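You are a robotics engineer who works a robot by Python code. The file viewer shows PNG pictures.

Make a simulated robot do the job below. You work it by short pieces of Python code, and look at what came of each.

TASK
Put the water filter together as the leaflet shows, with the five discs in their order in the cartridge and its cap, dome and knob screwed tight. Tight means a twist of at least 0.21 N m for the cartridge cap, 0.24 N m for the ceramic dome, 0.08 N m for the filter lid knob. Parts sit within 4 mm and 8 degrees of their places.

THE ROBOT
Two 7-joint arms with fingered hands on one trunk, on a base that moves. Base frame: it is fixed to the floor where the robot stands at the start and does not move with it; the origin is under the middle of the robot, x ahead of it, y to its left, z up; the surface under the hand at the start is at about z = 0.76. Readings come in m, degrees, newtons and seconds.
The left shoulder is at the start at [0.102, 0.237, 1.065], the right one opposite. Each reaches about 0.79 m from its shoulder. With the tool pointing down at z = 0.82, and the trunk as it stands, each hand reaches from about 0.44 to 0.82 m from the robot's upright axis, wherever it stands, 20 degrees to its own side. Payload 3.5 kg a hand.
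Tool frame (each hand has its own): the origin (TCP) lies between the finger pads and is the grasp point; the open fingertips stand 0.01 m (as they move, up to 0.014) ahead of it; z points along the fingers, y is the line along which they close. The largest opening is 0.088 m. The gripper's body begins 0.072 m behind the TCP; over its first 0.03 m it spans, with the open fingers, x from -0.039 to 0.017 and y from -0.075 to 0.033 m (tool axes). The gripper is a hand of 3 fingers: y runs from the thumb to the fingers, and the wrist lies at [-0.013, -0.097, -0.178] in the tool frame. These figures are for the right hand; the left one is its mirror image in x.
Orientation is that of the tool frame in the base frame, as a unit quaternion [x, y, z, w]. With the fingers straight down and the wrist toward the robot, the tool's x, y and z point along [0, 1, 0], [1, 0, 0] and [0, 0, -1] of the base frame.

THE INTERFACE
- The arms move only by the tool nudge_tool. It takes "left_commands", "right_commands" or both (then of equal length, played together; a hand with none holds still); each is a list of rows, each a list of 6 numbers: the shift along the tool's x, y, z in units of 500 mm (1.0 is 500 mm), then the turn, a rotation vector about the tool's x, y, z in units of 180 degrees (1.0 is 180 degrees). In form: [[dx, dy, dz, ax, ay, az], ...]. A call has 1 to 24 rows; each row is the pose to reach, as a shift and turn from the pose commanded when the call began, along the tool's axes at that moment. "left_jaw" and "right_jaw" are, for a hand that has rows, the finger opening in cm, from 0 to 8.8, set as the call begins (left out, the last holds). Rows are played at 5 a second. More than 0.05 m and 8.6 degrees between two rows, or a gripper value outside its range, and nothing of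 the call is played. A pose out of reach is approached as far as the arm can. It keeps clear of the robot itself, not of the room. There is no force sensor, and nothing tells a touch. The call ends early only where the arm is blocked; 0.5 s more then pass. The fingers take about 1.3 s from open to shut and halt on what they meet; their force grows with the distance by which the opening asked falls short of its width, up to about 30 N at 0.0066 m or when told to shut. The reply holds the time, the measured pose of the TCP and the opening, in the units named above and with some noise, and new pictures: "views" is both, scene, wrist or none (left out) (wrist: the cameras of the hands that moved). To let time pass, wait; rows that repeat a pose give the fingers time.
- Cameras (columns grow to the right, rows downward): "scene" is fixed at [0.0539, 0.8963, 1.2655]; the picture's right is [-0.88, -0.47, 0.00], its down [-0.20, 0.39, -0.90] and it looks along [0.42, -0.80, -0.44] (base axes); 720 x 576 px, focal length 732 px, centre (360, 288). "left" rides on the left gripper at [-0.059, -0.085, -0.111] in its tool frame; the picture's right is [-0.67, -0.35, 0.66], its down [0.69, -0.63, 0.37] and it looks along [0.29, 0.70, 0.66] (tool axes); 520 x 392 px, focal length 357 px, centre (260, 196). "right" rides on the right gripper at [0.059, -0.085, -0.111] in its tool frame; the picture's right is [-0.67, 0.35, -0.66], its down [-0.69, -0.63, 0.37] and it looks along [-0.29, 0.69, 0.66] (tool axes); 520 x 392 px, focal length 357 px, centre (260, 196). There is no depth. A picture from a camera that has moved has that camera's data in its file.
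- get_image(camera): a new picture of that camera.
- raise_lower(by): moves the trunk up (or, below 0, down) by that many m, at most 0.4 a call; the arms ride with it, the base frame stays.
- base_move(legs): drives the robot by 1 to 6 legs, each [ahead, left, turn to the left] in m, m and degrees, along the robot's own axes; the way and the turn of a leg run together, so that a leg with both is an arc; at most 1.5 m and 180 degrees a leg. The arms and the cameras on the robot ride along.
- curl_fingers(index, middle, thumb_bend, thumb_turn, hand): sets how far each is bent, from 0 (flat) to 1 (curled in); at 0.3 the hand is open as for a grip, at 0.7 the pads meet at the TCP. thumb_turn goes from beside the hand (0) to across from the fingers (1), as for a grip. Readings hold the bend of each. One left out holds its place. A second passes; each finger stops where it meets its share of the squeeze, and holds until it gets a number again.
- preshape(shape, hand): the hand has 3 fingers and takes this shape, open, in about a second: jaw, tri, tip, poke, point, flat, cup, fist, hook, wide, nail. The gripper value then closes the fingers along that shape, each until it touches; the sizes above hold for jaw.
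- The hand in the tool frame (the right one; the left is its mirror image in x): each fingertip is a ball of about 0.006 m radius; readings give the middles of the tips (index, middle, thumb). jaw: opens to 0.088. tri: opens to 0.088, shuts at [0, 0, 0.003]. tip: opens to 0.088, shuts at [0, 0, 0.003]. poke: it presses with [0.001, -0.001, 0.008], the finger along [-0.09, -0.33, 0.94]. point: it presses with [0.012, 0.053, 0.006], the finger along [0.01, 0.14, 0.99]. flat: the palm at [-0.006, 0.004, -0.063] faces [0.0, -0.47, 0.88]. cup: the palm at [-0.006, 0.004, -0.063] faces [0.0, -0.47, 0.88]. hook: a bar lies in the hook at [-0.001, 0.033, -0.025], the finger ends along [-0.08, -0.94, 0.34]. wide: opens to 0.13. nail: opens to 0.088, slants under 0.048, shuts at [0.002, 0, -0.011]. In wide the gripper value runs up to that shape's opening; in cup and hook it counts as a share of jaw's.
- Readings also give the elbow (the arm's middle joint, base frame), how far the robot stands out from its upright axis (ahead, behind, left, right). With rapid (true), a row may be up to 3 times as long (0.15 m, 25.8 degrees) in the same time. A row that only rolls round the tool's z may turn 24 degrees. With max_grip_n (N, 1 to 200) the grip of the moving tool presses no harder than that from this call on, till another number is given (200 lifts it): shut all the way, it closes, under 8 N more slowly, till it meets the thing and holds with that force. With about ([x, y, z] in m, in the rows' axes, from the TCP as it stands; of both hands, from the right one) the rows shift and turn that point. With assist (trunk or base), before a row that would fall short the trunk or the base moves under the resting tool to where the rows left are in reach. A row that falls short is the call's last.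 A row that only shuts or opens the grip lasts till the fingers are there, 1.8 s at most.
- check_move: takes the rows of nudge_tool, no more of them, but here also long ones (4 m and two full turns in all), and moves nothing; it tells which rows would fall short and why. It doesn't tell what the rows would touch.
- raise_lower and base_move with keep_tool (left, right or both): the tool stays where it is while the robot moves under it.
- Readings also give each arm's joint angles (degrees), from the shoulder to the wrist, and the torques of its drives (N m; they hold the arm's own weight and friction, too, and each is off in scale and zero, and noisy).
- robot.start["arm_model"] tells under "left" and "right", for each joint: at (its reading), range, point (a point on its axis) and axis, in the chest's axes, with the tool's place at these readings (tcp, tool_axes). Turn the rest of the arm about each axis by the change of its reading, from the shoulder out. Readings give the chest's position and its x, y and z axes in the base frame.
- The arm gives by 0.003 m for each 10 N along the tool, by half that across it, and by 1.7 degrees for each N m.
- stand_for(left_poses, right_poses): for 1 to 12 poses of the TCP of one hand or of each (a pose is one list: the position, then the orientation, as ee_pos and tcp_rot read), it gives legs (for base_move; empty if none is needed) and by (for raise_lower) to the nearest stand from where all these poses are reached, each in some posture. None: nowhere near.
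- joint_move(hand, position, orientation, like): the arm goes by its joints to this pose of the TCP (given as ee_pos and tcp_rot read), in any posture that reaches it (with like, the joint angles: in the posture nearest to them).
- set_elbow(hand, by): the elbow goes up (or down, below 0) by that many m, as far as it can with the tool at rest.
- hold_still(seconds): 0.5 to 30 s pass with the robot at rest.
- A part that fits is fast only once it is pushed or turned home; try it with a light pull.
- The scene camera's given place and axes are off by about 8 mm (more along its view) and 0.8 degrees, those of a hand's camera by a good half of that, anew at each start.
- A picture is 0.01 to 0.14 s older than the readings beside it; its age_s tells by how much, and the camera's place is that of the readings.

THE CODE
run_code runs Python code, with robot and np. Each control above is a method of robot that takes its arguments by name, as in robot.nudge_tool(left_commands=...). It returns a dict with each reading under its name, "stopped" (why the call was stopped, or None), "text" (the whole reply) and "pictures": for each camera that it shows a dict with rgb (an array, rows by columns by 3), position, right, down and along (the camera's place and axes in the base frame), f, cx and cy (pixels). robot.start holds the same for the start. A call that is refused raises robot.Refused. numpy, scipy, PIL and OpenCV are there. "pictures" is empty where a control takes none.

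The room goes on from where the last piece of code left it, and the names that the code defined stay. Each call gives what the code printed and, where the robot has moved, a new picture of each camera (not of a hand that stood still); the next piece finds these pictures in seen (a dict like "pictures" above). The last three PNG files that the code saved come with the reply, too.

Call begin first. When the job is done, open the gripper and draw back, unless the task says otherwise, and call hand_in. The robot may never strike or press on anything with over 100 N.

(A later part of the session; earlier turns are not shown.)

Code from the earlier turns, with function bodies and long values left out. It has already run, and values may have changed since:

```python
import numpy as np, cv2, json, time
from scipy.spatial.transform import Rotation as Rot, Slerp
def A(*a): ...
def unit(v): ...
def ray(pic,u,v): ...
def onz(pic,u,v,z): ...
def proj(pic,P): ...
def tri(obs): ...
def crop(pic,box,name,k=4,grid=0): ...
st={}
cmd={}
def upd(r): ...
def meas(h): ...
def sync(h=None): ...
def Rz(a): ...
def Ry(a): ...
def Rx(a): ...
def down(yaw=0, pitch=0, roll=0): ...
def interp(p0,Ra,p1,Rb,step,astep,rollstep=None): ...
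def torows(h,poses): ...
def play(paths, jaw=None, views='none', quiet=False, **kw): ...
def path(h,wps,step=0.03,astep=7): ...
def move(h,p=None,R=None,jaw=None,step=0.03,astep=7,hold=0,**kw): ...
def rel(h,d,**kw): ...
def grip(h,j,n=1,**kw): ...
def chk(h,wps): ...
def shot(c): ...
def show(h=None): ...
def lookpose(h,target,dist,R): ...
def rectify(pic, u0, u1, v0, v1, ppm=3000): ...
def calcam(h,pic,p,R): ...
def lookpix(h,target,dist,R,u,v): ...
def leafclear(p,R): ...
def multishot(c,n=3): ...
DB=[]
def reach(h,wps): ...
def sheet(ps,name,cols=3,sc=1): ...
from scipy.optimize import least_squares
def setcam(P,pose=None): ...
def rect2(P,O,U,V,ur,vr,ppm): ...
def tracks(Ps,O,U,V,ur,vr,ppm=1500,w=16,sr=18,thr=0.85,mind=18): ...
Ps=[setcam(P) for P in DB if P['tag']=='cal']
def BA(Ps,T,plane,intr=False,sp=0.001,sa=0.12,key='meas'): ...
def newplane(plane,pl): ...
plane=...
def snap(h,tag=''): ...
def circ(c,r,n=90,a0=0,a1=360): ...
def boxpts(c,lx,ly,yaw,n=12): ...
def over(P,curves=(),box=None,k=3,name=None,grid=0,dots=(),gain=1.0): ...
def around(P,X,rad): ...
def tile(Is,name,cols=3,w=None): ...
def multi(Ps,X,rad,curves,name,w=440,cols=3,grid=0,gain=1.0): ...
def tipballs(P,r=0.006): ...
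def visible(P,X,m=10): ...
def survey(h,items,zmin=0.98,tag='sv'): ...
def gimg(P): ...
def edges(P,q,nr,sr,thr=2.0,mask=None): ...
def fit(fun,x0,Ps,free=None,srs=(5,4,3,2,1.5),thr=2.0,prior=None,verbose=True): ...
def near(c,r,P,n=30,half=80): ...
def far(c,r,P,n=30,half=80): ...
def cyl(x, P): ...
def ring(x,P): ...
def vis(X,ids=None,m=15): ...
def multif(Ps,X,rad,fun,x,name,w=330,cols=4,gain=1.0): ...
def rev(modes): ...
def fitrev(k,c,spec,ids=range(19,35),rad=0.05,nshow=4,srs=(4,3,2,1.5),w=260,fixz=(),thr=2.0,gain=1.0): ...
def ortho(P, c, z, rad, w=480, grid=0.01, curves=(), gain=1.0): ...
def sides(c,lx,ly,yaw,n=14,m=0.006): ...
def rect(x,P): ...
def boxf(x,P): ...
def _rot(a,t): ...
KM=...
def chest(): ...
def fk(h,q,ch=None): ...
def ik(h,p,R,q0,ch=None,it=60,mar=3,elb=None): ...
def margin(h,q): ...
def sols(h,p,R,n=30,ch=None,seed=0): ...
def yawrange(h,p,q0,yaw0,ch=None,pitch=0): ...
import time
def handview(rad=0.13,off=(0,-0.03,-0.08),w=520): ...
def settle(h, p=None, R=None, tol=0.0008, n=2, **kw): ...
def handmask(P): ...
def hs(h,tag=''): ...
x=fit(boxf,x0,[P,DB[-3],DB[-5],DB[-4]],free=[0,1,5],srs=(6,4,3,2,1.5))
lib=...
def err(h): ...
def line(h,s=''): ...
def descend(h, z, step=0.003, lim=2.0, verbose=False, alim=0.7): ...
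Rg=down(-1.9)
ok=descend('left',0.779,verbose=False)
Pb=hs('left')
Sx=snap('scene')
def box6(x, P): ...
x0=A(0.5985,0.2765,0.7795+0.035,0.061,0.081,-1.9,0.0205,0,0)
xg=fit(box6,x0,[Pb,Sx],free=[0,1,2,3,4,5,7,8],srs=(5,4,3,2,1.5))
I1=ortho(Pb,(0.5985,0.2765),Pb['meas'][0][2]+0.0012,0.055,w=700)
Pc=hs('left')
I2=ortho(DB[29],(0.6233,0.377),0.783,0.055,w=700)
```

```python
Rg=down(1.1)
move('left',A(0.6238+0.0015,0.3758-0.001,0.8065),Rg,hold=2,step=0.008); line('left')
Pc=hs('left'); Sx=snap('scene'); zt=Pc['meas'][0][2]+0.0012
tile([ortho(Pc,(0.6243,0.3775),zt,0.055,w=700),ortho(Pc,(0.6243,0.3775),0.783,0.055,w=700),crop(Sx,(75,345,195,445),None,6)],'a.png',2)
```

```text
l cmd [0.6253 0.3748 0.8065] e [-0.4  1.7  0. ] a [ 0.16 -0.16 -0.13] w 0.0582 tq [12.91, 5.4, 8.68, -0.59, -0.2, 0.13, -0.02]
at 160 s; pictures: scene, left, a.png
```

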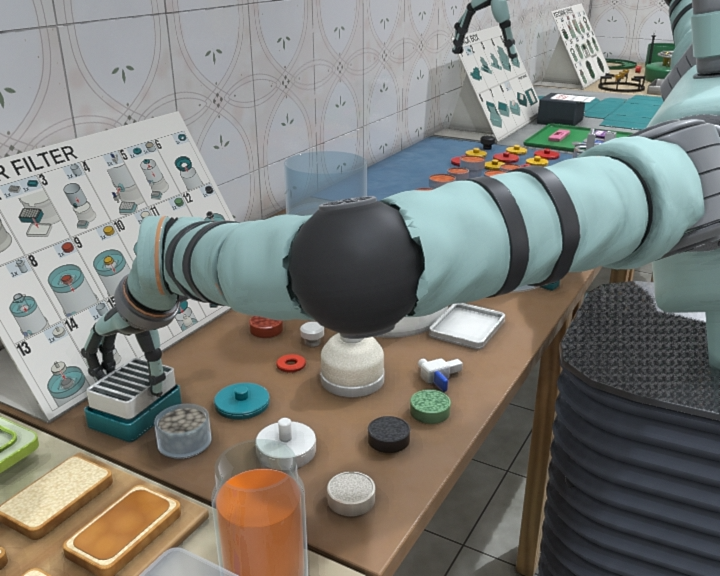

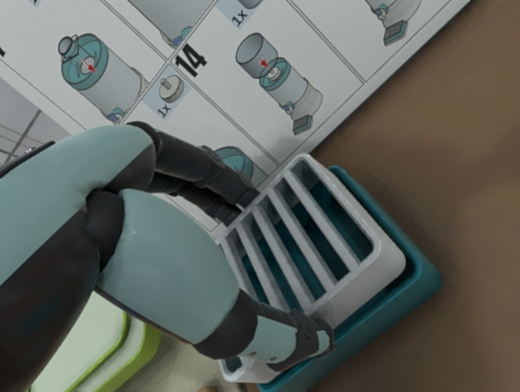

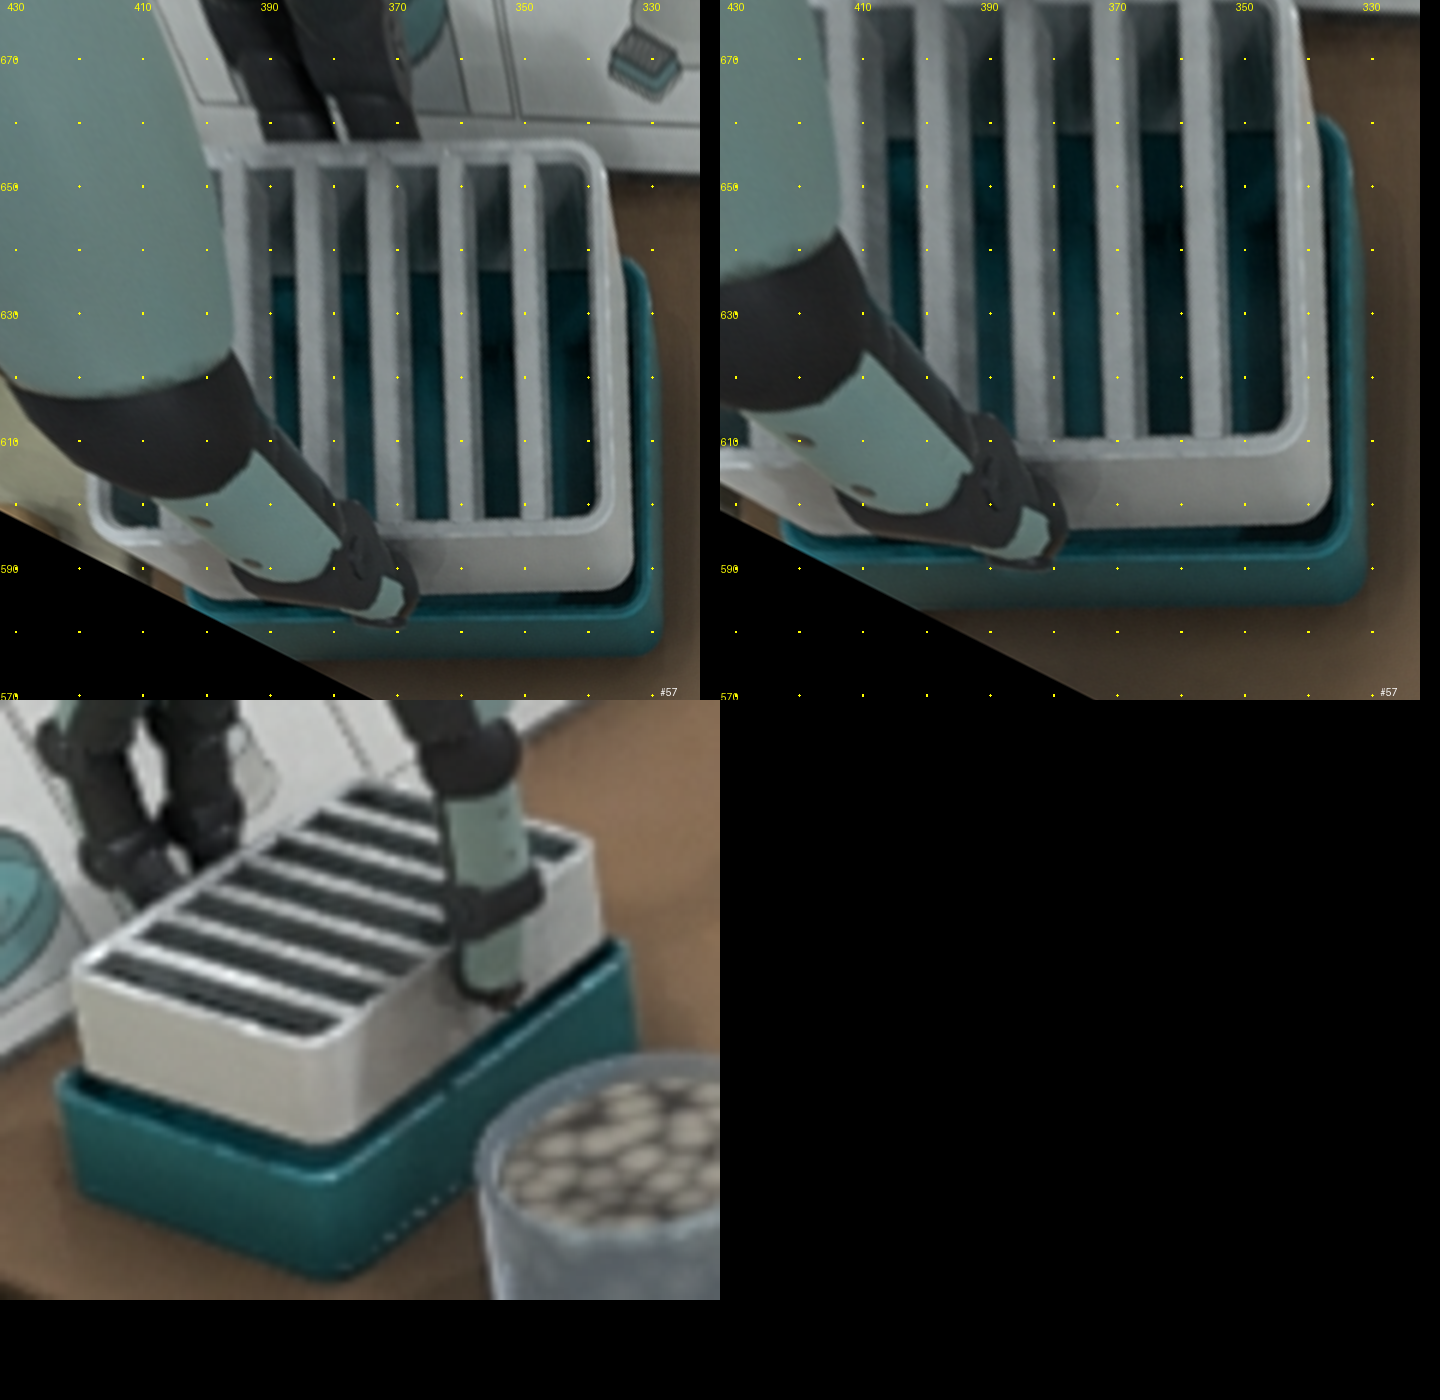

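```python
ok=descend('left',0.7935,step=0.002,verbose=True)
Pa=hs('left')
if ok:
    grip('left',7.2,3); rel('left',(0,0,0.05),step=0.015,hold=1)
Pb=hs('left'); Sx=snap('scene')
tile([over(Pa,k=1),over(Pb,k=1),crop(Sx,(75,345,195,445),None,4)],'a.png',3)
```

```text
l cmd [0.6253 0.3748 0.8045] e [-1.1  0.7 -1. ] a [ 0.16 -0.16 -0.13] w 0.0584 tq [12.36, 5.47, 8.73, -0.45, -0.17, 0.14, -0.02]
 l cmd [0.6253 0.3748 0.8025] e [-0.6  0.6 -0.7] a [ 0.16 -0.16 -0.13] w 0.0583 tq [12.46, 5.12, 8.59, -0.43, -0.16, 0.16, 0.01]
 l cmd [0.6253 0.3748 0.8005] e [-0.8  1.4 -1.3] a [ 0.16 -0.16 -0.13] w 0.0583 tq [12.54, 5.05, 8.51, -0.62, -0.19, 0.14, -0.01]
 l cmd [0.6253 0.3748 0.7985] e [ 0.1  0.3 -0.2] a [ 0.16 -0.16 -0.13] w 0.0583 tq [12.7, 5.17, 8.55, -0.44, -0.2, 0.14, 0.0]
 l cmd [0.6253 0.3748 0.7965] e [-0.6  1.3 -1. ] a [ 0.16 -0.16 -0.13] w 0.0583 tq [12.42, 5.46, 8.52, -0.63, -0.22, 0.19, -0.04]
 l cmd [0.6253 0.3748 0.7945] e [-0.9  0.6 -0.9] a [ 0.16 -0.16 -0.13] w 0.0582 tq [12.45, 5.03, 8.28, -0.71, -0.21, 0.16, 0.0]
 l cmd [0.6253 0.3748 0.7935] e [-1.2  0.2 -0.1] a [ 0.25 -0.24 -0.13] w 0.058 tq [12.27, 4.6, 7.31, -0.56, -0.04, 0.08, -0.01]
at 167 s; pictures: scene, left, a.png
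```

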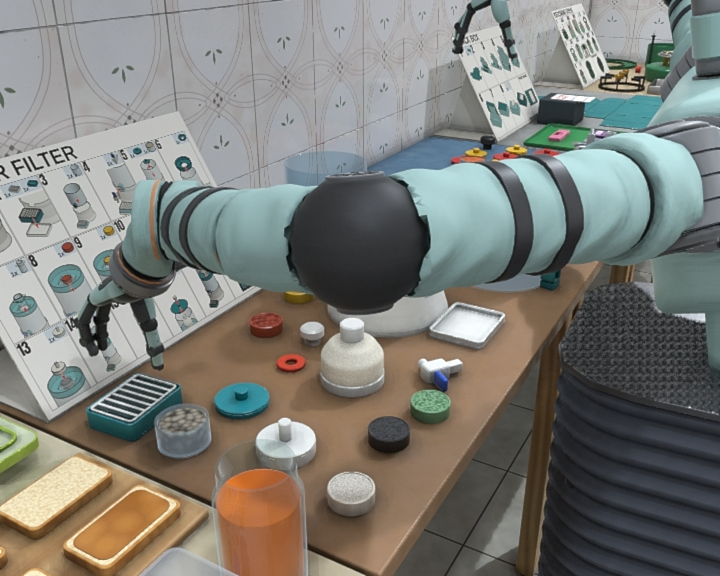

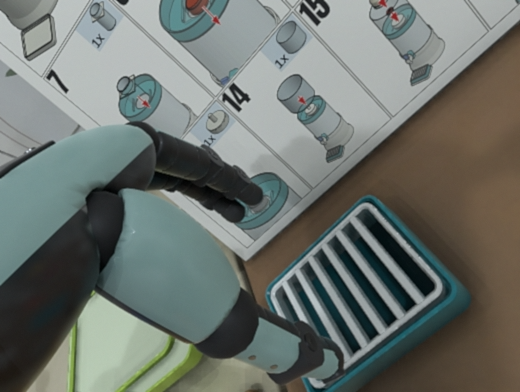

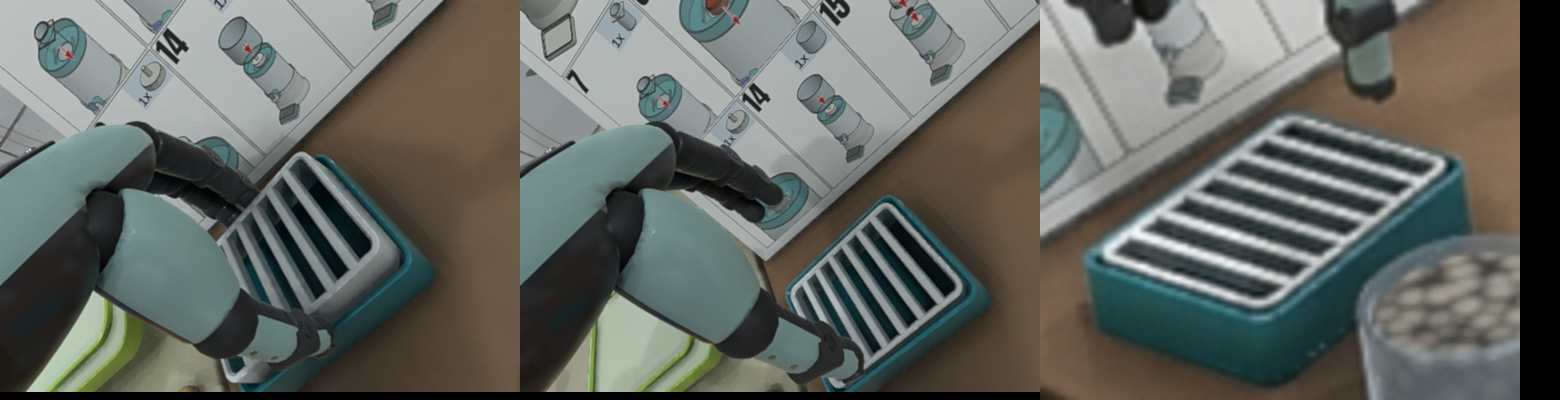

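```python
move('left',A(0.58,0.36,0.95),down(0),quiet=True); move('left',A(0.50,0.33,1.05),down(0),quiet=True)
def after_body(r):
    upd(r)
    if r['stopped']: print('STOPPED',r['stopped'])
    sync()
CH=[(0,chest())]
tot=0
for by in(0.1,0.1,-0.1):
    b={h:cmd[h] for h in cmd}; m={h:meas(h) for h in cmd}
    r=robot.raise_lower(by=by); after_body(r); tot+=by; CH.append((tot,chest()))
    print(tot,st['chest position'],st['chest axes'][0],st['trunk travel left (down, up)'],[(meas(h)[0]-m[h][0]) for h in cmd],[np.degrees((meas(h)[1]*m[h][1].inv()).as_rotvec()) for h in cmd])
print(r['text'])
```

```text
0.1 [0.0066, -0.0002, 1.1741] [0.9935, 0.0, -0.114] [-0.25, 0.205] [array([-0.0006,  0.0019,  0.0989]), array([-0.0004, -0.0019,  0.0996])] [array([ 0.2432, -0.2428, -0.1624]), array([-0.1613,  0.0142, -0.1615])]
0.2 [-0.0188, 0.0006, 1.2777] [0.9995, 0.0, -0.0315] [-0.35, 0.105] [array([ 0.0008, -0.0011,  0.0988]), array([0.0006, 0.0002, 0.1005])] [array([-0.081 ,  0.2431,  0.0005]), array([0., 0., 0.])]
0.1 [0.0057, 0.0001, 1.174] [0.9937, 0.0, -0.1122] [-0.25, 0.205] [array([-0.0022, -0.0001, -0.0981]), array([-0.0002,  0.0009, -0.0973])] [array([ 0.081 , -0.081 , -0.0002]), array([-0.0002,  0.0002,  0.3229])]
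time_s: 174.8
left_ee_pos: [0.4985, 0.3295, 1.1499]
left_tcp_rot: [0.707, 0.707, 0.001, -0.002]
left_grip_width: 0.0727
left_shape: jaw
left_bend: [0.37, 0.37, 0.37, 0.98]
left_fingertips: [[-0.0044, 0.0404, 0.0041], [0.0099, 0.0418, 0.0033], [0.0003, -0.043, 0.0033]]
left_joint angles: [74.6, 90.3, -43.5, 111.0, 109.9, -92.6, 70.0]
left_joint torques: [9.84, 3.37, 7.62, -2.19, -0.24, 0.08, -0.04]
left_elbow: [0.1779, 0.5068, 1.2464]
right_ee_pos: [0.4506, -0.2996, 1.2005]
right_tcp_rot: [0.765, 0.644, 0.0, 0.001]
right_grip_width: 0.0879
right_shape: jaw
right_bend: [0.3, 0.3, 0.3, 0.97]
right_fingertips: [[0.0056, 0.0487, 0.0012], [-0.0091, 0.0495, 0.0025], [0.0002, -0.0496, 0.0008]]
right_joint angles: [93.4, 93.2, -53.1, 119.2, -127.7, 107.0, -154.4]
right_joint torques: [7.62, 1.17, 4.49, -2.34, -0.27, -0.14, -0.05]
right_elbow: [0.1701, -0.4997, 1.2866]
trunk travel left (down, up): [-0.25, 0.205]
robot x, y, heading: [-0.0026, 0.0024, 0.1]
stands out: [0.56, 0.23, 0.576, 0.57]
chest position: [0.0057, 0.0001, 1.174]
chest axes: [[0.9937, 0.0, -0.1122], [0.0, 1.0, -0.0001], [0.1122, 0.0001, 0.9937]]
at 175 s; pictures: scene, right, left
```

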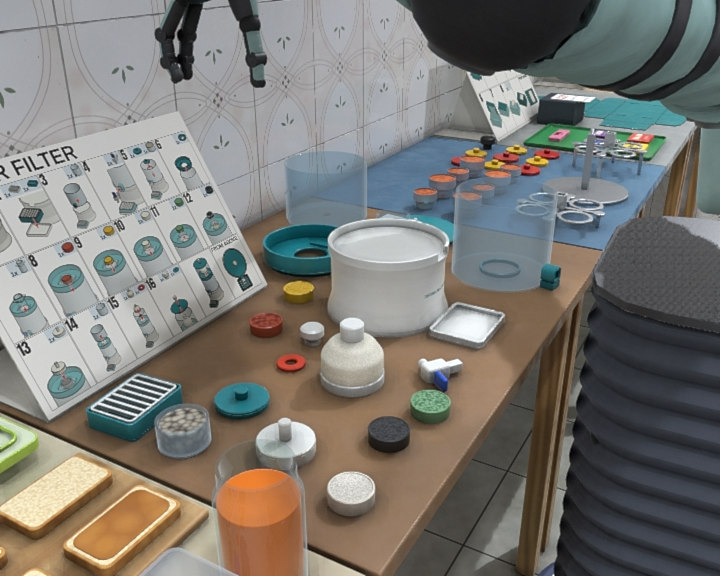

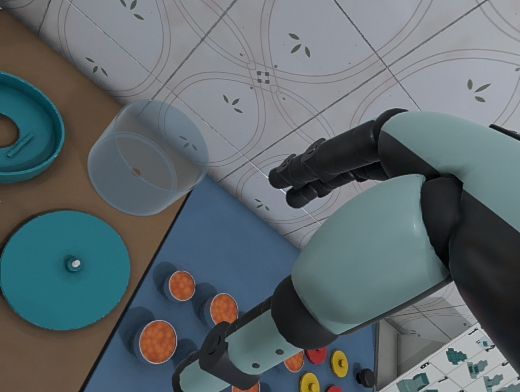

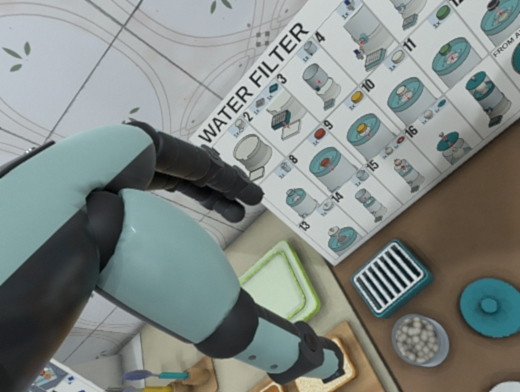

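```python
lib=r'''
def chat(lift,bx=0,by=0,hd=0):
    x=np.interp(lift,[-0.1,0,0.1,0.2,0.3],[0.10,0.0488,0.0088,-0.0162,-0.025]); z=np.interp(lift,[-0.1,0,0.1,0.2,0.3],[0.955,1.0664,1.174,1.2777,1.38]); pt=np.interp(lift,[-0.1,0,0.1,0.2,0.3],[25,14.2,6.5,1.8,0])
    return A(bx,by,0)+Rz(hd).apply([x,0,z]),(Rz(hd)*Ry(pt)).as_matrix()
def ikopt(h,p,R,q0,ch,n=25,zelb=None):
    # IK, then null-space steps away from the joint limits
    q,ok=ik(h,A(p),R,q0,ch)
    if not ok: return q,False
    def cost(q):
        m=margin(h,q); c=np.sum(np.exp(-m/10))
        if zelb is not None: c+=np.exp(-(fk(h,q,ch)[2][3][2]-zelb)/0.02)*0.3
        return c
    stp=8
    for i in range(n):
        P,M,pts,axs=fk(h,q,ch); J=np.vstack([np.cross(axs,P-pts).T,0.25*axs.T]); nv=np.linalg.svd(J)[2][-1]
        best=(cost(q),q)
        for sg in(1,-1):
            q2,ok=ik(h,A(p),R,np.clip(q+sg*stp*nv,KM[h]['rg'][:,0]+3,KM[h]['rg'][:,1]-3),ch,it=8)
            if ok and cost(q2)<best[0]: best=(cost(q2),q2)
        if best[1] is q:
            stp/=2
            if stp<2: break
        q=best[1]
    return q,True
def track(h,poses,q0,ch,zelb=None):
    q=np.array(q0,float); out=[]; prev=None
    for p,R in poses:
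        seq=[(A(p),R)] if prev is None else interp(prev[0],prev[1],A(p),R,0.08,20)
        for pp,RR in seq:
            q,ok=ikopt(h,pp,RR,q,ch,n=4,zelb=zelb)
            if not ok: return None
        q,ok=ikopt(h,p,R,q,ch,zelb=zelb); out.append(q); prev=(A(p),R)
    return out
'''
open('lib9.py','w').write(lib); exec(lib)
t0=time.time()
poses=[((0.626,0.378,0.78),down(-90)),((0.351,0.002,0.783),down(-92))]
for lift in(0,0.1):
  for bx,by in[(0,0),(-0.05,0.1),(0,0.1),(-0.1,0.1),(-0.05,0.2),(0,0.2)]:
    ch=chat(lift,bx,by); o=track('left',[((0.5+bx,0.33+by,1.05),down(0))]+poses,st['left_joint angles'],ch,zelb=0.98)
    print(lift,bx,by,None if o is None else [(q.round().astype(int).tolist(),round(margin('left',q).min()),fk('left',q,ch)[2][3].round(2)) for q in o[1:]])
print(time.time()-t0)
```

```text
0 0 0 None
0 -0.05 0.1 None
0 0 0.1 [([75, 51, -56, 47, 144, -94, -58], 20, array([0.35, 0.49, 1.  ])), ([102, 32, -97, 114, 76, -38, 33], 30, array([0.41, 0.36, 1.07]))]
0 -0.1 0.1 None
0 -0.05 0.2 None
0 0 0.2 [([80, 47, -66, 56, 141, -80, -52], 23, array([0.37, 0.57, 1.01])), ([106, 14, -95, 96, 84, -37, 31], 37, array([0.4 , 0.36, 1.07]))]
0.1 0 0 None
0.1 -0.05 0.1 None
0.1 0 0.1 None
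0.1 -0.1 0.1 None
0.1 -0.05 0.2 None
0.1 0 0.2 None
3.798041582107544
at 175 s; pictures: none, as the robot has not moved
```

```python
after_body(robot.raise_lower(by=-0.1))
r=robot.base_move(legs=[[-0.005,0.16,0]]); after_body(r); print(st['robot x, y, heading'],st['chest position'],st['stands out'])
# reference mosaic of the leaflet
UR=(-0.02,0.44);VR=(-0.02,0.32);PPM=1500
acc=0;wt=0
for P in Ps:
    if P['h']=='scene': continue
    im,mk,XL=rect2(P,*plane,UR,VR,PPM); g=cv2.cvtColor(im,cv2.COLOR_RGB2GRAY).astype(np.float32)
    w=cv2.GaussianBlur(cv2.erode(mk,np.ones((25,25),np.uint8),borderValue=0).astype(np.float32),(0,0),4)*mk/np.linalg.norm(XL-P['position'],axis=-1)**4
    acc=acc+g*w; wt=wt+w
MOS=cv2.GaussianBlur(acc/(wt+1e-6),(0,0),1.2); mm=np.zeros(MOS.shape,np.uint8); mm[50:-50,50:-50]=1
FEAT=cv2.goodFeaturesToTrack(MOS,300,0.04,16,mask=mm*(wt>1).astype(np.uint8),blockSize=15)[:,0].astype(int)
lib=r'''
def localize(P,sr=20,w=16):
    Q=dict(P); p0,Rm=P['meas']; x=np.zeros(6)
    for it in range(2):
        setcam(Q,(p0+x[:3]/1000,Rot.from_rotvec(np.radians(x[3:]))*Rm))
        im,mk,X=rect2(Q,*plane,UR,VR,PPM); g=cv2.GaussianBlur(cv2.cvtColor(im,cv2.COLOR_RGB2GRAY).astype(np.float32),(0,0),1.3); mk=cv2.erode(mk,np.ones((2*w+5,2*w+5),np.uint8),borderValue=0)
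        Xs=[];uv=[]
        for a,b in FEAT:
            if not mk[b,a]: continue
            M=cv2.matchTemplate(g[b-w-sr:b+w+sr+1,a-w-sr:a+w+sr+1],MOS[b-w:b+w+1,a-w:a+w+1],cv2.TM_CCOEFF_NORMED); yy,xx=np.unravel_index(M.argmax(),M.shape)
            if M.max()<0.87 or min(yy,xx)==0 or max(yy,xx)==2*sr: continue
            dx=0.5*(M[yy,xx-1]-M[yy,xx+1])/(M[yy,xx-1]-2*M[yy,xx]+M[yy,xx+1]); dy=0.5*(M[yy-1,xx]-M[yy+1,xx])/(M[yy-1,xx]-2*M[yy,xx]+M[yy+1,xx])
            Xs.append(X[b,a]); uv.append(proj(Q,X[b,a]+plane[1]*(xx-sr+dx)/PPM-plane[2]*(yy-sr+dy)/PPM))
        if len(Xs)<12: return None
        Xs=np.array(Xs);uv=np.array(uv)
        def res(x):
            setcam(Q,(p0+x[:3]/1000,Rot.from_rotvec(np.radians(x[3:]))*Rm)); return np.r_[(proj(Q,Xs)-uv).ravel()/0.2,x[3:5]/0.2]
        o=least_squares(res,x,loss='cauchy',diff_step=None); x=o.x; sr=6
    print('localize',P['h'],'n',len(Xs),'med px %.2f'%(np.median(abs(o.fun))*0.2),'true-meas mm/deg',x.round(2)); return x
'''
open('lib10.py','w').write(lib); exec(lib)
localize(DB[29]); localize(DB[43]); localize(DB[-2])
move('left',A(0.58,0.32,1.0),down(-10,5),hold=1,quiet=True); P=hs('left'); localize(P); line('left')
move('left',A(0.62,0.36,0.97),down(-30,5),hold=1,quiet=True); P=hs('left'); localize(P); line('left')
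```

```text
[-0.0078, 0.1571, -0.1] [0.0425, 0.1598, 1.0668] [0.562, 0.234, 0.588, 0.575]
Traceback (most recent call last):
  File "code42", line 13, in <module>
    FEAT=cv2.goodFeaturesToTrack(MOS,300,0.04,16,mask=mm*(wt>1).astype(np.uint8),blockSize=15)[:,0].astype(int)
         ~~~~~~~~~~~~~~~~~~~~~~~^^^^^^^^^^^^^^^^^^^^^^^^^^^^^^^^^^^^^^^^^^^^^^^^^^^^^^^^^^^^^^
cv2.error: OpenCV(4.12.0) /io/opencv/modules/imgproc/src/corner.cpp:254: error: (-215:Assertion failed) src.type() == CV_8UC1 || src.type() == CV_32FC1 in function 'cornerEigenValsVecs'
at 178 s; pictures: scene, right, left
```

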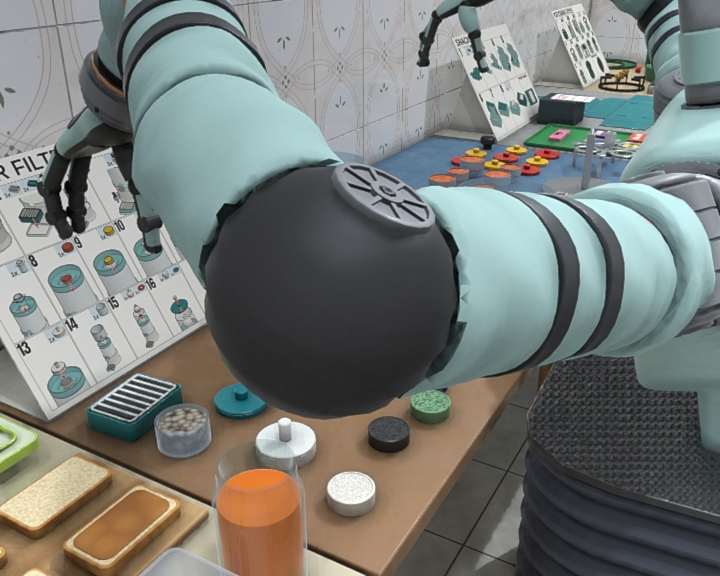

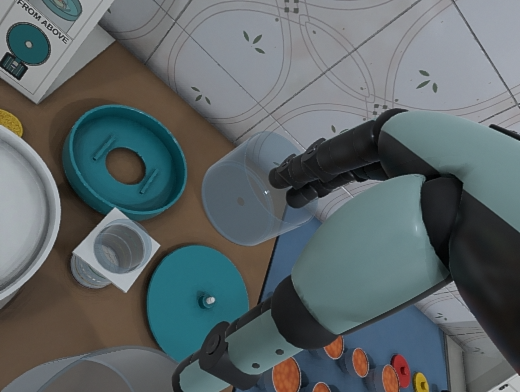

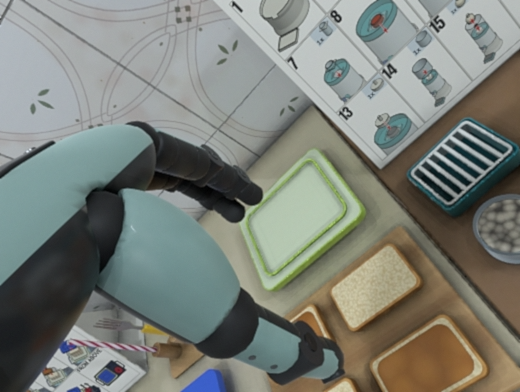

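```python
MOS=MOS.astype(np.float32)
FEAT=cv2.goodFeaturesToTrack(MOS,300,0.04,16,mask=mm*(wt>1).astype(np.uint8),blockSize=15)[:,0].astype(int)
lib=r'''
def localize(P,sr=20,w=16):
    Q=dict(P); p0,Rm=P['meas']; x=np.zeros(6)
    for it in range(2):
        setcam(Q,(p0+x[:3]/1000,Rot.from_rotvec(np.radians(x[3:]))*Rm))
        im,mk,X=rect2(Q,*plane,UR,VR,PPM); g=cv2.GaussianBlur(cv2.cvtColor(im,cv2.COLOR_RGB2GRAY).astype(np.float32),(0,0),1.3); mk=cv2.erode(mk,np.ones((2*w+5,2*w+5),np.uint8),borderValue=0)
        Xs=[];uv=[]
        for a,b in FEAT:
            if not mk[b,a]: continue
            M=cv2.matchTemplate(g[b-w-sr:b+w+sr+1,a-w-sr:a+w+sr+1],MOS[b-w:b+w+1,a-w:a+w+1],cv2.TM_CCOEFF_NORMED); yy,xx=np.unravel_index(M.argmax(),M.shape)
            if M.max()<0.87 or min(yy,xx)==0 or max(yy,xx)==2*sr: continue
            dx=0.5*(M[yy,xx-1]-M[yy,xx+1])/(M[yy,xx-1]-2*M[yy,xx]+M[yy,xx+1]); dy=0.5*(M[yy-1,xx]-M[yy+1,xx])/(M[yy-1,xx]-2*M[yy,xx]+M[yy+1,xx])
            Xs.append(X[b,a]); uv.append(proj(Q,X[b,a]+plane[1]*(xx-sr+dx)/PPM-plane[2]*(yy-sr+dy)/PPM))
        if len(Xs)<12: return None
        Xs=np.array(Xs);uv=np.array(uv)
        def res(x):
            setcam(Q,(p0+x[:3]/1000,Rot.from_rotvec(np.radians(x[3:]))*Rm)); return np.r_[(proj(Q,Xs)-uv).ravel()/0.2,x[3:5]/0.2]
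        o=least_squares(res,x,loss='cauchy',diff_step=None); x=o.x; sr=6
    print('localize',P['h'],'n',len(Xs),'med px %.2f'%(np.median(abs(o.fun))*0.2),'true-meas mm/deg',x.round(2)); return x
'''
open('lib10.py','w').write(lib); exec(lib)
localize(DB[29]); localize(DB[43]); localize(DB[44]); localize(DB[-2])
move('left',A(0.58,0.32,1.0),down(-10,5),hold=1,quiet=True); P=hs('left'); localize(P); line('left')
move('left',A(0.62,0.36,0.97),down(-30,5),hold=1,quiet=True); P=hs('left'); localize(P); line('left')
```

```text
localize left n 42 med px 0.03 true-meas mm/deg [ 0.44 -0.47  0.77  0.04 -0.02  0.  ]
localize left n 16 med px 0.07 true-meas mm/deg [ 0.18  0.35 -0.5  -0.08  0.08 -0.11]
localize left n 23 med px 0.03 true-meas mm/deg [ 0.74  0.65  0.58 -0.03  0.03 -0.1 ]
localize left n 95 med px 0.02 true-meas mm/deg [0.77 0.91 0.37 0.16 0.09 0.01]
 l cmd [0.58 0.32 1.  ] e [-0.7 -2.7 -1.3] a [-0.12  0.05 -0.16] w 0.0727 tq [13.63, 3.28, 8.26, -0.88, -0.31, 0.05, -0.04]
localize left n 90 med px 0.03 true-meas mm/deg [-0.53  2.   -1.29  0.02  0.05  0.06]
 l cmd [0.62 0.36 0.97] e [-0.7 -3.2  0. ] a [-0.06  0.06 -0.2 ] w 0.0727 tq [15.25, 4.46, 8.13, 0.82, -0.17, 0.14, 0.0]
at 182 s; pictures: scene, left
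```

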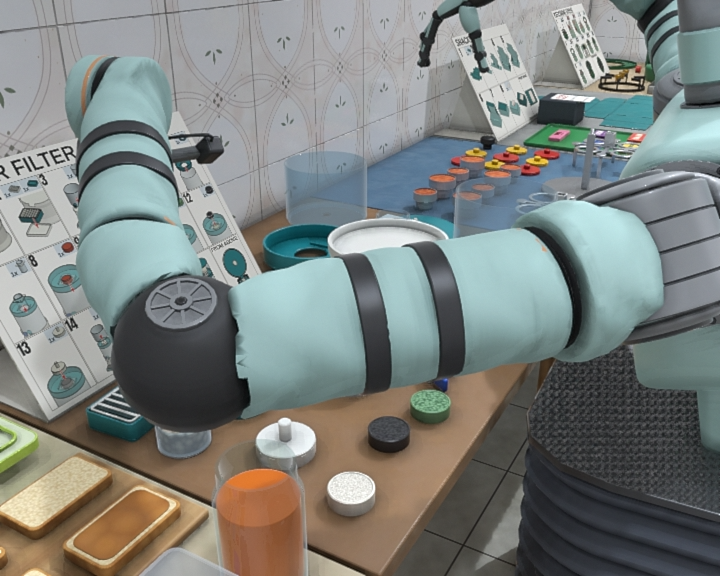

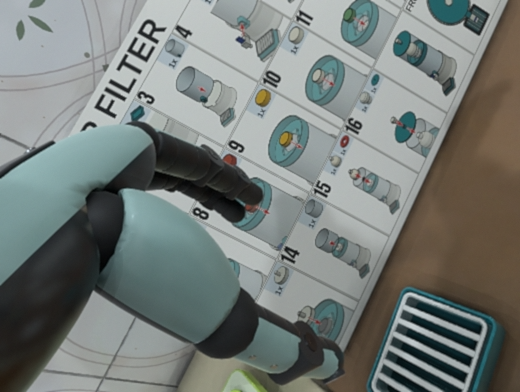

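```python
lib=r'''
def rebias(h,g=0.7):
    p,R=meas(h); e_=p-cmd[h][0]; a_=(R*cmd[h][1].inv()).as_rotvec()
    if np.linalg.norm(e_)>0.006 or np.linalg.norm(a_)>0.025: print('!! large error, no rebias',h,e_*1000,np.degrees(a_)); return False
    cmd[h]=(cmd[h][0]+g*e_,Rot.from_rotvec(g*a_)*cmd[h][1]); return True
def goto(h,p=None,R=None,n=1,**kw):
    p=A(p) if p is not None else cmd[h][0]; R=R if R is not None else cmd[h][1]
    r=move(h,p,R,quiet=True,hold=1,**kw)
    for i in range(n):
        if r['stopped'] or not rebias(h,0.75 if i==0 else 0.5): break
        r=move(h,p,R,quiet=True,hold=1)
    return r
def safe(h,wps,**kw):
    ok,t=reach(h,wps)
    if not ok: raise RuntimeError(t)
    return play({h:path(h,wps,kw.pop('step',0.03),kw.pop('astep',7))},quiet=True,**kw)
TW=np.array([0.3,0.25,0.12,0.2,0.05,0.04,0.025])
def wrench(h,t0,t1=None):
    # outside force on the TCP (N), from the change of the drive torques
    t1=A(st[h+'_joint torques']) if t1 is None else t1
    P,M,pts,axs=fk(h,st[h+'_joint angles']); J=np.vstack([np.cross(axs,P-pts).T,axs.T])
    Am=np.vstack([J.T/TW[:,None],np.diag([0.02]*3+[1.0]*3)]); return -np.linalg.lstsq(Am,np.r_[(t1-t0)/TW,np.zeros(6)],rcond=None)[0]
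def tq(h): return A(st[h+'_joint torques'])
def descend(h,z,step=0.002,flim=5.0,verbose=False,lim=2.5):
    t0=None; e0=err(h)[0]
    while cmd[h][0][2]>z+1e-6:
        r=rel(h,(0,0,-min(step,cmd[h][0][2]-z)),hold=1,quiet=True)
        if t0 is None: t0=tq(h)
        W=wrench(h,t0); e_,a_=err(h)
        if verbose: print('  z %.4f'%cmd[h][0][2],'e',e_.round(1),'a',a_.round(2),'F',W[:3].round(1),'T',W[3:].round(2),'w',st[h+'_grip_width'])
        if r['stopped'] or W[2]>flim or e_[2]>lim: print('CONTACT z %.4f'%cmd[h][0][2],'meas',meas(h)[0],'e',e_.round(1),'a',a_.round(2),'F',W[:3].round(1),'T',W[3:].round(2)); return False
        if abs(W[2])<1.5: t0=0.6*t0+0.4*tq(h)
    if not verbose: print('at',meas(h)[0],'e',err(h)[0].round(1))
    return True
'''
open('lib11.py','w').write(lib); exec(lib)
rebias('left',1.0)
upd(robot.preshape(shape='wide',hand='left'))
Rt=down(-89.5)
safe('left',[((0.60,0.378,0.93),Rt)],jaw=10.8); show('left')
if st['left_elbow'][2]<1.06: upd(robot.set_elbow(hand='left',by=1.09-st['left_elbow'][2])); show('left')
print(reach('left',[((0.626,0.378,0.78),Rt)]))
goto('left',(0.626,0.378,0.835),Rt); show('left'); print(st['left_fingertips'])
P=hs('left'); tile([ortho(P,(0.6243,0.3775),0.783,0.065,w=700),over(P,tipballs(P),k=1)],'a.png')
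```

```text
left p [0.5998 0.381  0.9304] err mm [-0.2  3.   0.4] aerr [-0.  -0.   0.3] w 0.1087 q [77.3, 54.3, -34.6, 69.6, 139.8, -111.1, -22.8] elb [0.348, 0.5634, 1.0269]
left p [0.6001 0.381  0.9303] err mm [0.1 3.  0.3] aerr [-0.12  0.11 -0.16] w 0.1087 q [90.2, 63.2, -63.0, 70.0, 151.6, -94.0, -36.5] elb [0.343, 0.5796, 1.0822]
(True, 'every row is in reach\nleft fingertips at the last pose, as now bent (base frame): [[0.623, 0.321, 0.783], [0.637, 0.32, 0.782], [0.626, 0.44, 0.784]]')
left p [0.6273 0.378  0.8332] err mm [ 1.3  0.  -1.8] aerr [ 0.11  0.12 -0.16] w 0.1087 q [82.6, 53.2, -61.7, 57.5, 144.9, -89.9, -47.8] elb [0.3583, 0.5482, 1.0315]
[[-0.0056, 0.0585, -0.0039], [0.0084, 0.0603, -0.0035], [-0.0004, -0.0598, -0.0039]]
at 188 s; pictures: scene, left, a.png
```

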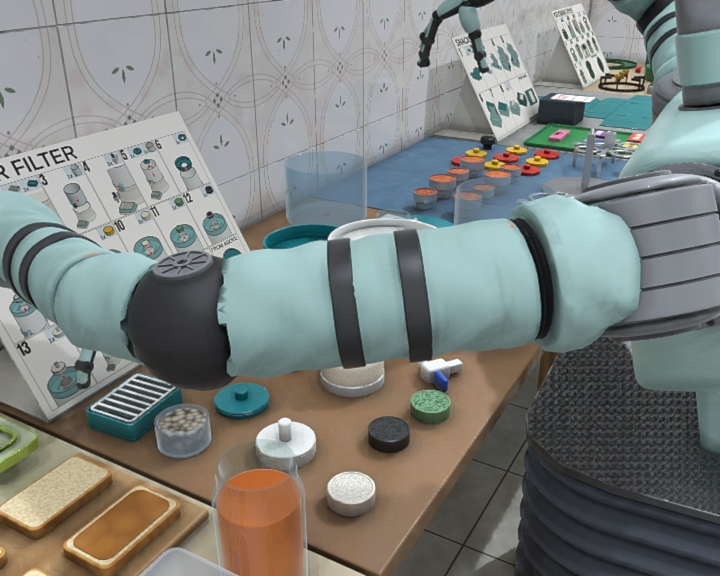

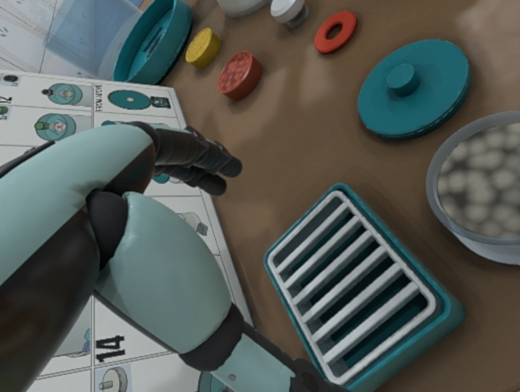

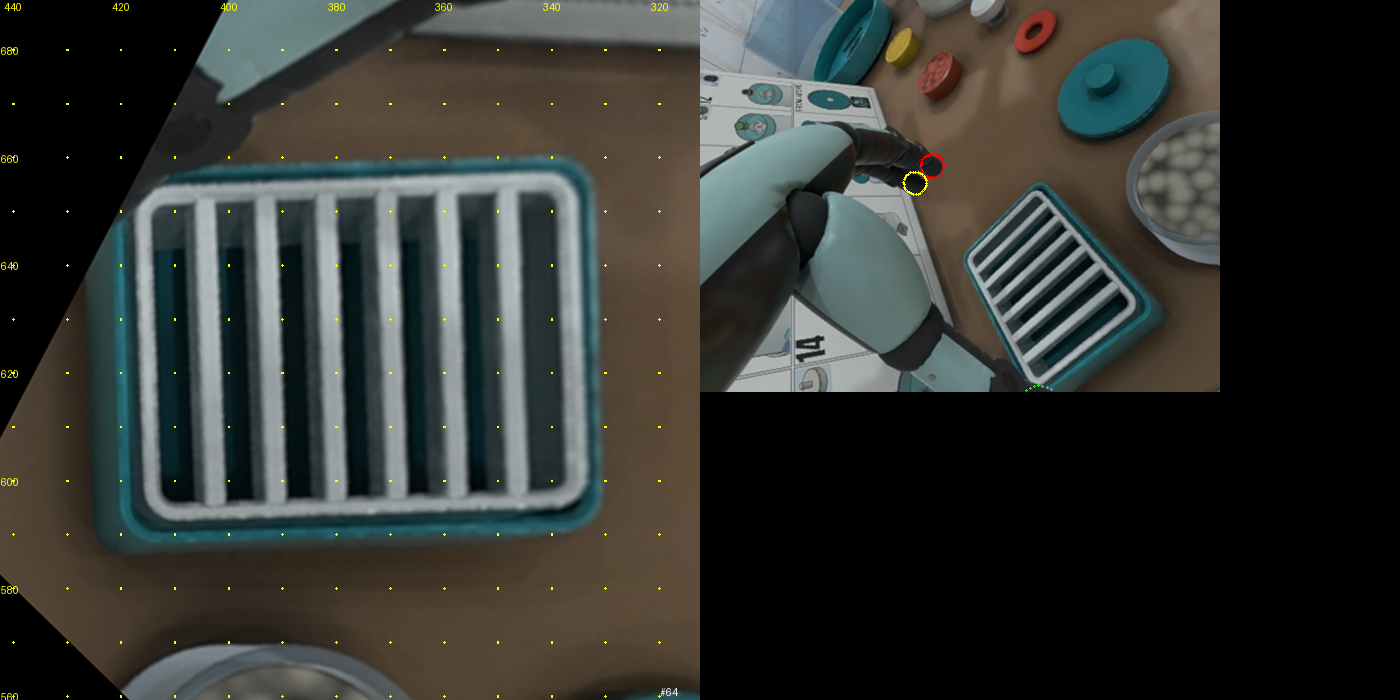

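```python
Rt=down(-88.2)
goto('left',(0.6235,0.3762,0.80),Rt,jaw=10.2,step=0.015); show('left'); print(st['left_fingertips'])
ok=descend('left',0.779,step=0.003,verbose=True); show('left')
if ok:
    grip('left',8.0,3,max_grip_n=14); print(st['left_grip_width'],st['left_fingertips']); line('left')
    Pa=hs('left')
    rel('left',(0,0,0.02),step=0.005,hold=1); print(st['left_grip_width'],st['left_fingertips']); line('left')
    Pb=hs('left'); tile([over(Pa,tipballs(Pa),k=2),over(Pb,tipballs(Pb),k=2)],'a.png',2,w=700)
```

```text
left p [0.6256 0.3772 0.8014] err mm [2.1 1.  1.4] aerr [ 0.01 -0.34 -0.2 ] w 0.1029 q [80.0, 52.8, -63.3, 58.1, 142.9, -84.1, -51.0] elb [0.3566, 0.5501, 1.0157]
[[-0.005, 0.0556, -0.002], [0.0091, 0.0581, -0.0016], [-0.001, -0.0567, -0.0031]]
  z 0.7970 e [2.4 2.2 1.1] a [ 0.01 -0.34 -0.2 ] F [-0. -0. -0.] T [-0. -0. -0.] w 0.1029
  z 0.7940 e [1.8 0.4 1.6] a [ 0.01 -0.34 -0.2 ] F [ 1.4 -0.2 -1. ] T [-0.05  0.17 -0.1 ] w 0.1029
  z 0.7910 e [ 1.1 -0.1  1.4] a [ 0.12 -0.23  0.26] F [-4.1  0.3  0.5] T [-0.01 -0.76  0.38] w 0.1029
  z 0.7880 e [1.4 1.  1.3] a [ 0.12 -0.23  0.15] F [-0.4 -0.   0.2] T [-0.   -0.05  0.01] w 0.1029
  z 0.7850 e [ 1.1 -0.2  0.8] a [ 0.12 -0.23  0.15] F [ 5.5  0.3 -0.4] T [-0.13  1.04 -0.6 ] w 0.1029
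  z 0.7820 e [ 1.7 -0.7  0.9] a [ 0.12 -0.23  0.15] F [-0.3  0.4  0.7] T [-0.04  0.02 -0.01] w 0.1029
  z 0.7790 e [ 0.6 -0.4  1.8] a [ 0.12 -0.23  0.15] F [-0.9 -1.  -1.1] T [ 0.08 -0.26  0.14] w 0.1029
left p [0.6241 0.3758 0.7808] err mm [ 0.6 -0.4  1.8] aerr [ 0.12 -0.23  0.15] w 0.1029 q [78.1, 51.4, -63.0, 57.1, 141.4, -82.3, -52.6] elb [0.3537, 0.5465, 1.0068]
0.0817 [[-0.0049, 0.0488, 0.0019], [0.0097, 0.0496, 0.0032], [0.0, -0.0495, 0.0011]]
 l cmd [0.6235 0.3762 0.779 ] e [1.4 0.6 1.9] a [ 0.12 -0.23  0.26] w 0.0817 tq [16.44, 4.12, 5.92, 0.8, 0.08, 0.06, -0.01]
0.0848 [[-0.0055, 0.0475, 0.0034], [0.0097, 0.0478, 0.0026], [0.0005, -0.0498, 0.0011]]
 l cmd [0.6235 0.3762 0.799 ] e [1.6 0.1 1.7] a [ 0.12 -0.23  0.26] w 0.0848 tq [17.44, 4.68, 7.38, 0.57, 0.32, 0.12, -0.03]
at 198 s; pictures: scene, left, a.png
```

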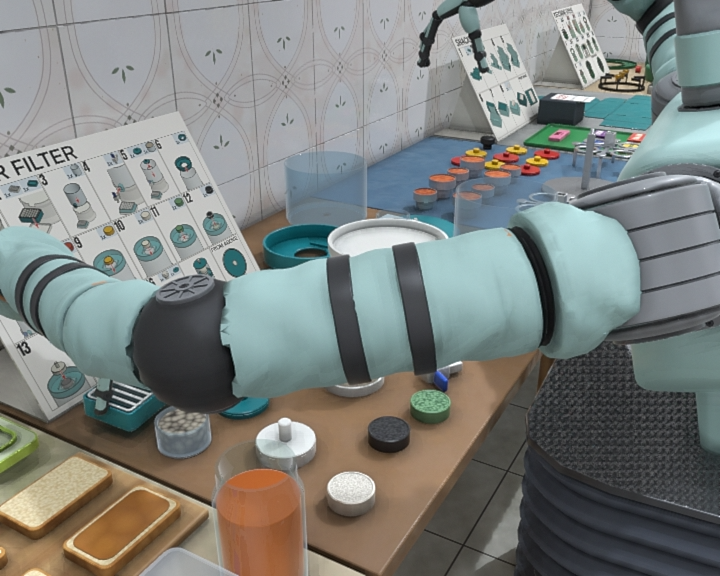

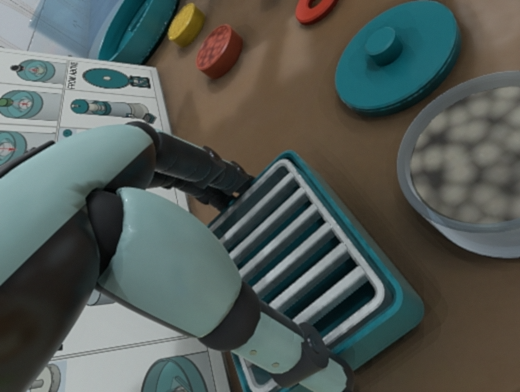

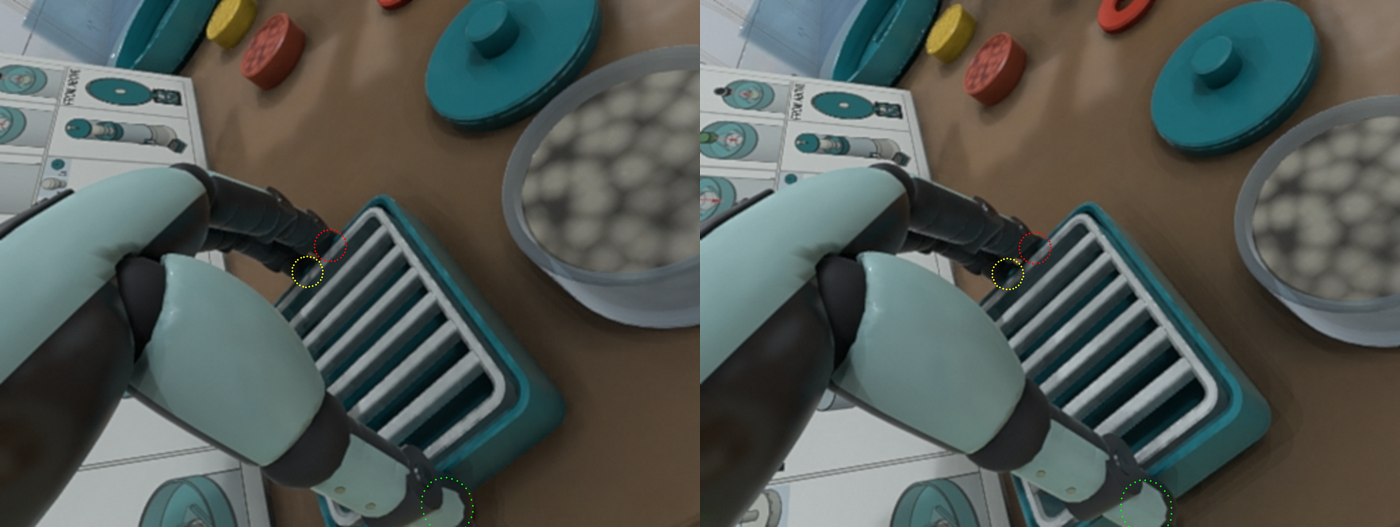

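```python
descend('left',0.781,step=0.003,flim=4,verbose=True)
grip('left',10.0,3)
ok=descend('left',0.7745,step=0.003,verbose=True); show('left')
grip('left',0,3,max_grip_n=22); print(st['left_grip_width'],st['left_fingertips']); line('left')
Pa=hs('left')
rel('left',(0,0,0.015),step=0.005,hold=4); print(st['left_grip_width'],st['left_fingertips']); line('left')
Pb=hs('left'); tile([over(Pa,tipballs(Pa),k=2),over(Pb,tipballs(Pb),k=2)],'a.png',2,w=700)
```

```text
z 0.7960 e [ 1.5 -0.3  0.9] a [ 0.12 -0.23  0.15] F [-0. -0. -0.] T [-0. -0. -0.] w 0.0842
  z 0.7930 e [ 1.8 -0.2  1.1] a [ 0.12 -0.23  0.15] F [-0.1 -0.2  0.1] T [ 0.02  0.02 -0.02] w 0.0837
  z 0.7900 e [ 2.2  1.3 -0.4] a [ 0.12 -0.23  0.15] F [-1.9 -0.2  0.5] T [ 0.15 -0.3   0.22] w 0.0837
  z 0.7870 e [-0.5 -1.2  2.1] a [ 0.12 -0.23  0.15] F [-3.2  0.   0.5] T [ 0.05 -0.54  0.31] w 0.086
  z 0.7840 e [ 1.7 -1.1  2.5] a [ 0.12 -0.23  0.15] F [-4.2  0.1  1. ] T [ 0.03 -0.84  0.42] w 0.086
  z 0.7810 e [ 1.2 -0.2  2.6] a [ 0.12 -0.23  0.15] F [-1.8 -0.5  3. ] T [ 0.29 -0.38  0.21] w 0.0862
CONTACT z 0.7810 meas [0.6247 0.376  0.7836] e [ 1.2 -0.2  2.6] a [ 0.12 -0.23  0.15] F [-1.8 -0.5  3. ] T [ 0.29 -0.38  0.21]
  z 0.7780 e [ 1.3 -0.5  2. ] a [ 0.12 -0.23  0.15] F [-0. -0. -0.] T [-0. -0. -0.] w 0.0985
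  z 0.7750 e [ 0.3 -0.5  1.1] a [ 0.12 -0.23  0.26] F [ 2.3  0.  -0.6] T [-0.09  0.42 -0.25] w 0.0985
  z 0.7745 e [1.3 1.5 1.5] a [ 0.12 -0.23  0.26] F [-3.2 -0.4  0.9] T [ 0.2  -0.61  0.36] w 0.0985
left p [0.6248 0.3777 0.776 ] err mm [1.3 1.5 1.5] aerr [ 0.12 -0.23  0.26] w 0.0985 q [77.4, 50.8, -62.1, 56.2, 140.7, -82.6, -53.0] elb [0.3531, 0.5454, 1.0004]
0.0901 [[-0.004, 0.0494, 0.0025], [0.0087, 0.0478, 0.0027], [0.0003, -0.0499, 0.0013]]
 l cmd [0.6235 0.3762 0.7745] e [0.9 0.8 0.9] a [ 0.23 -0.23  0.15] w 0.0901 tq [16.23, 3.89, 5.59, 1.04, 0.05, 0.08, -0.04]
0.0827 [[-0.004, 0.0494, 0.0025], [0.0087, 0.0478, 0.0027], [0.0001, -0.0504, 0.0011]]
 l cmd [0.6235 0.3762 0.7895] e [0.5 0.9 1.4] a [ 0.12 -0.23  0.26] w 0.0827 tq [17.44, 4.1, 7.23, 0.71, 0.33, 0.14, -0.02]
at 207 s; pictures: scene, left, a.png
```

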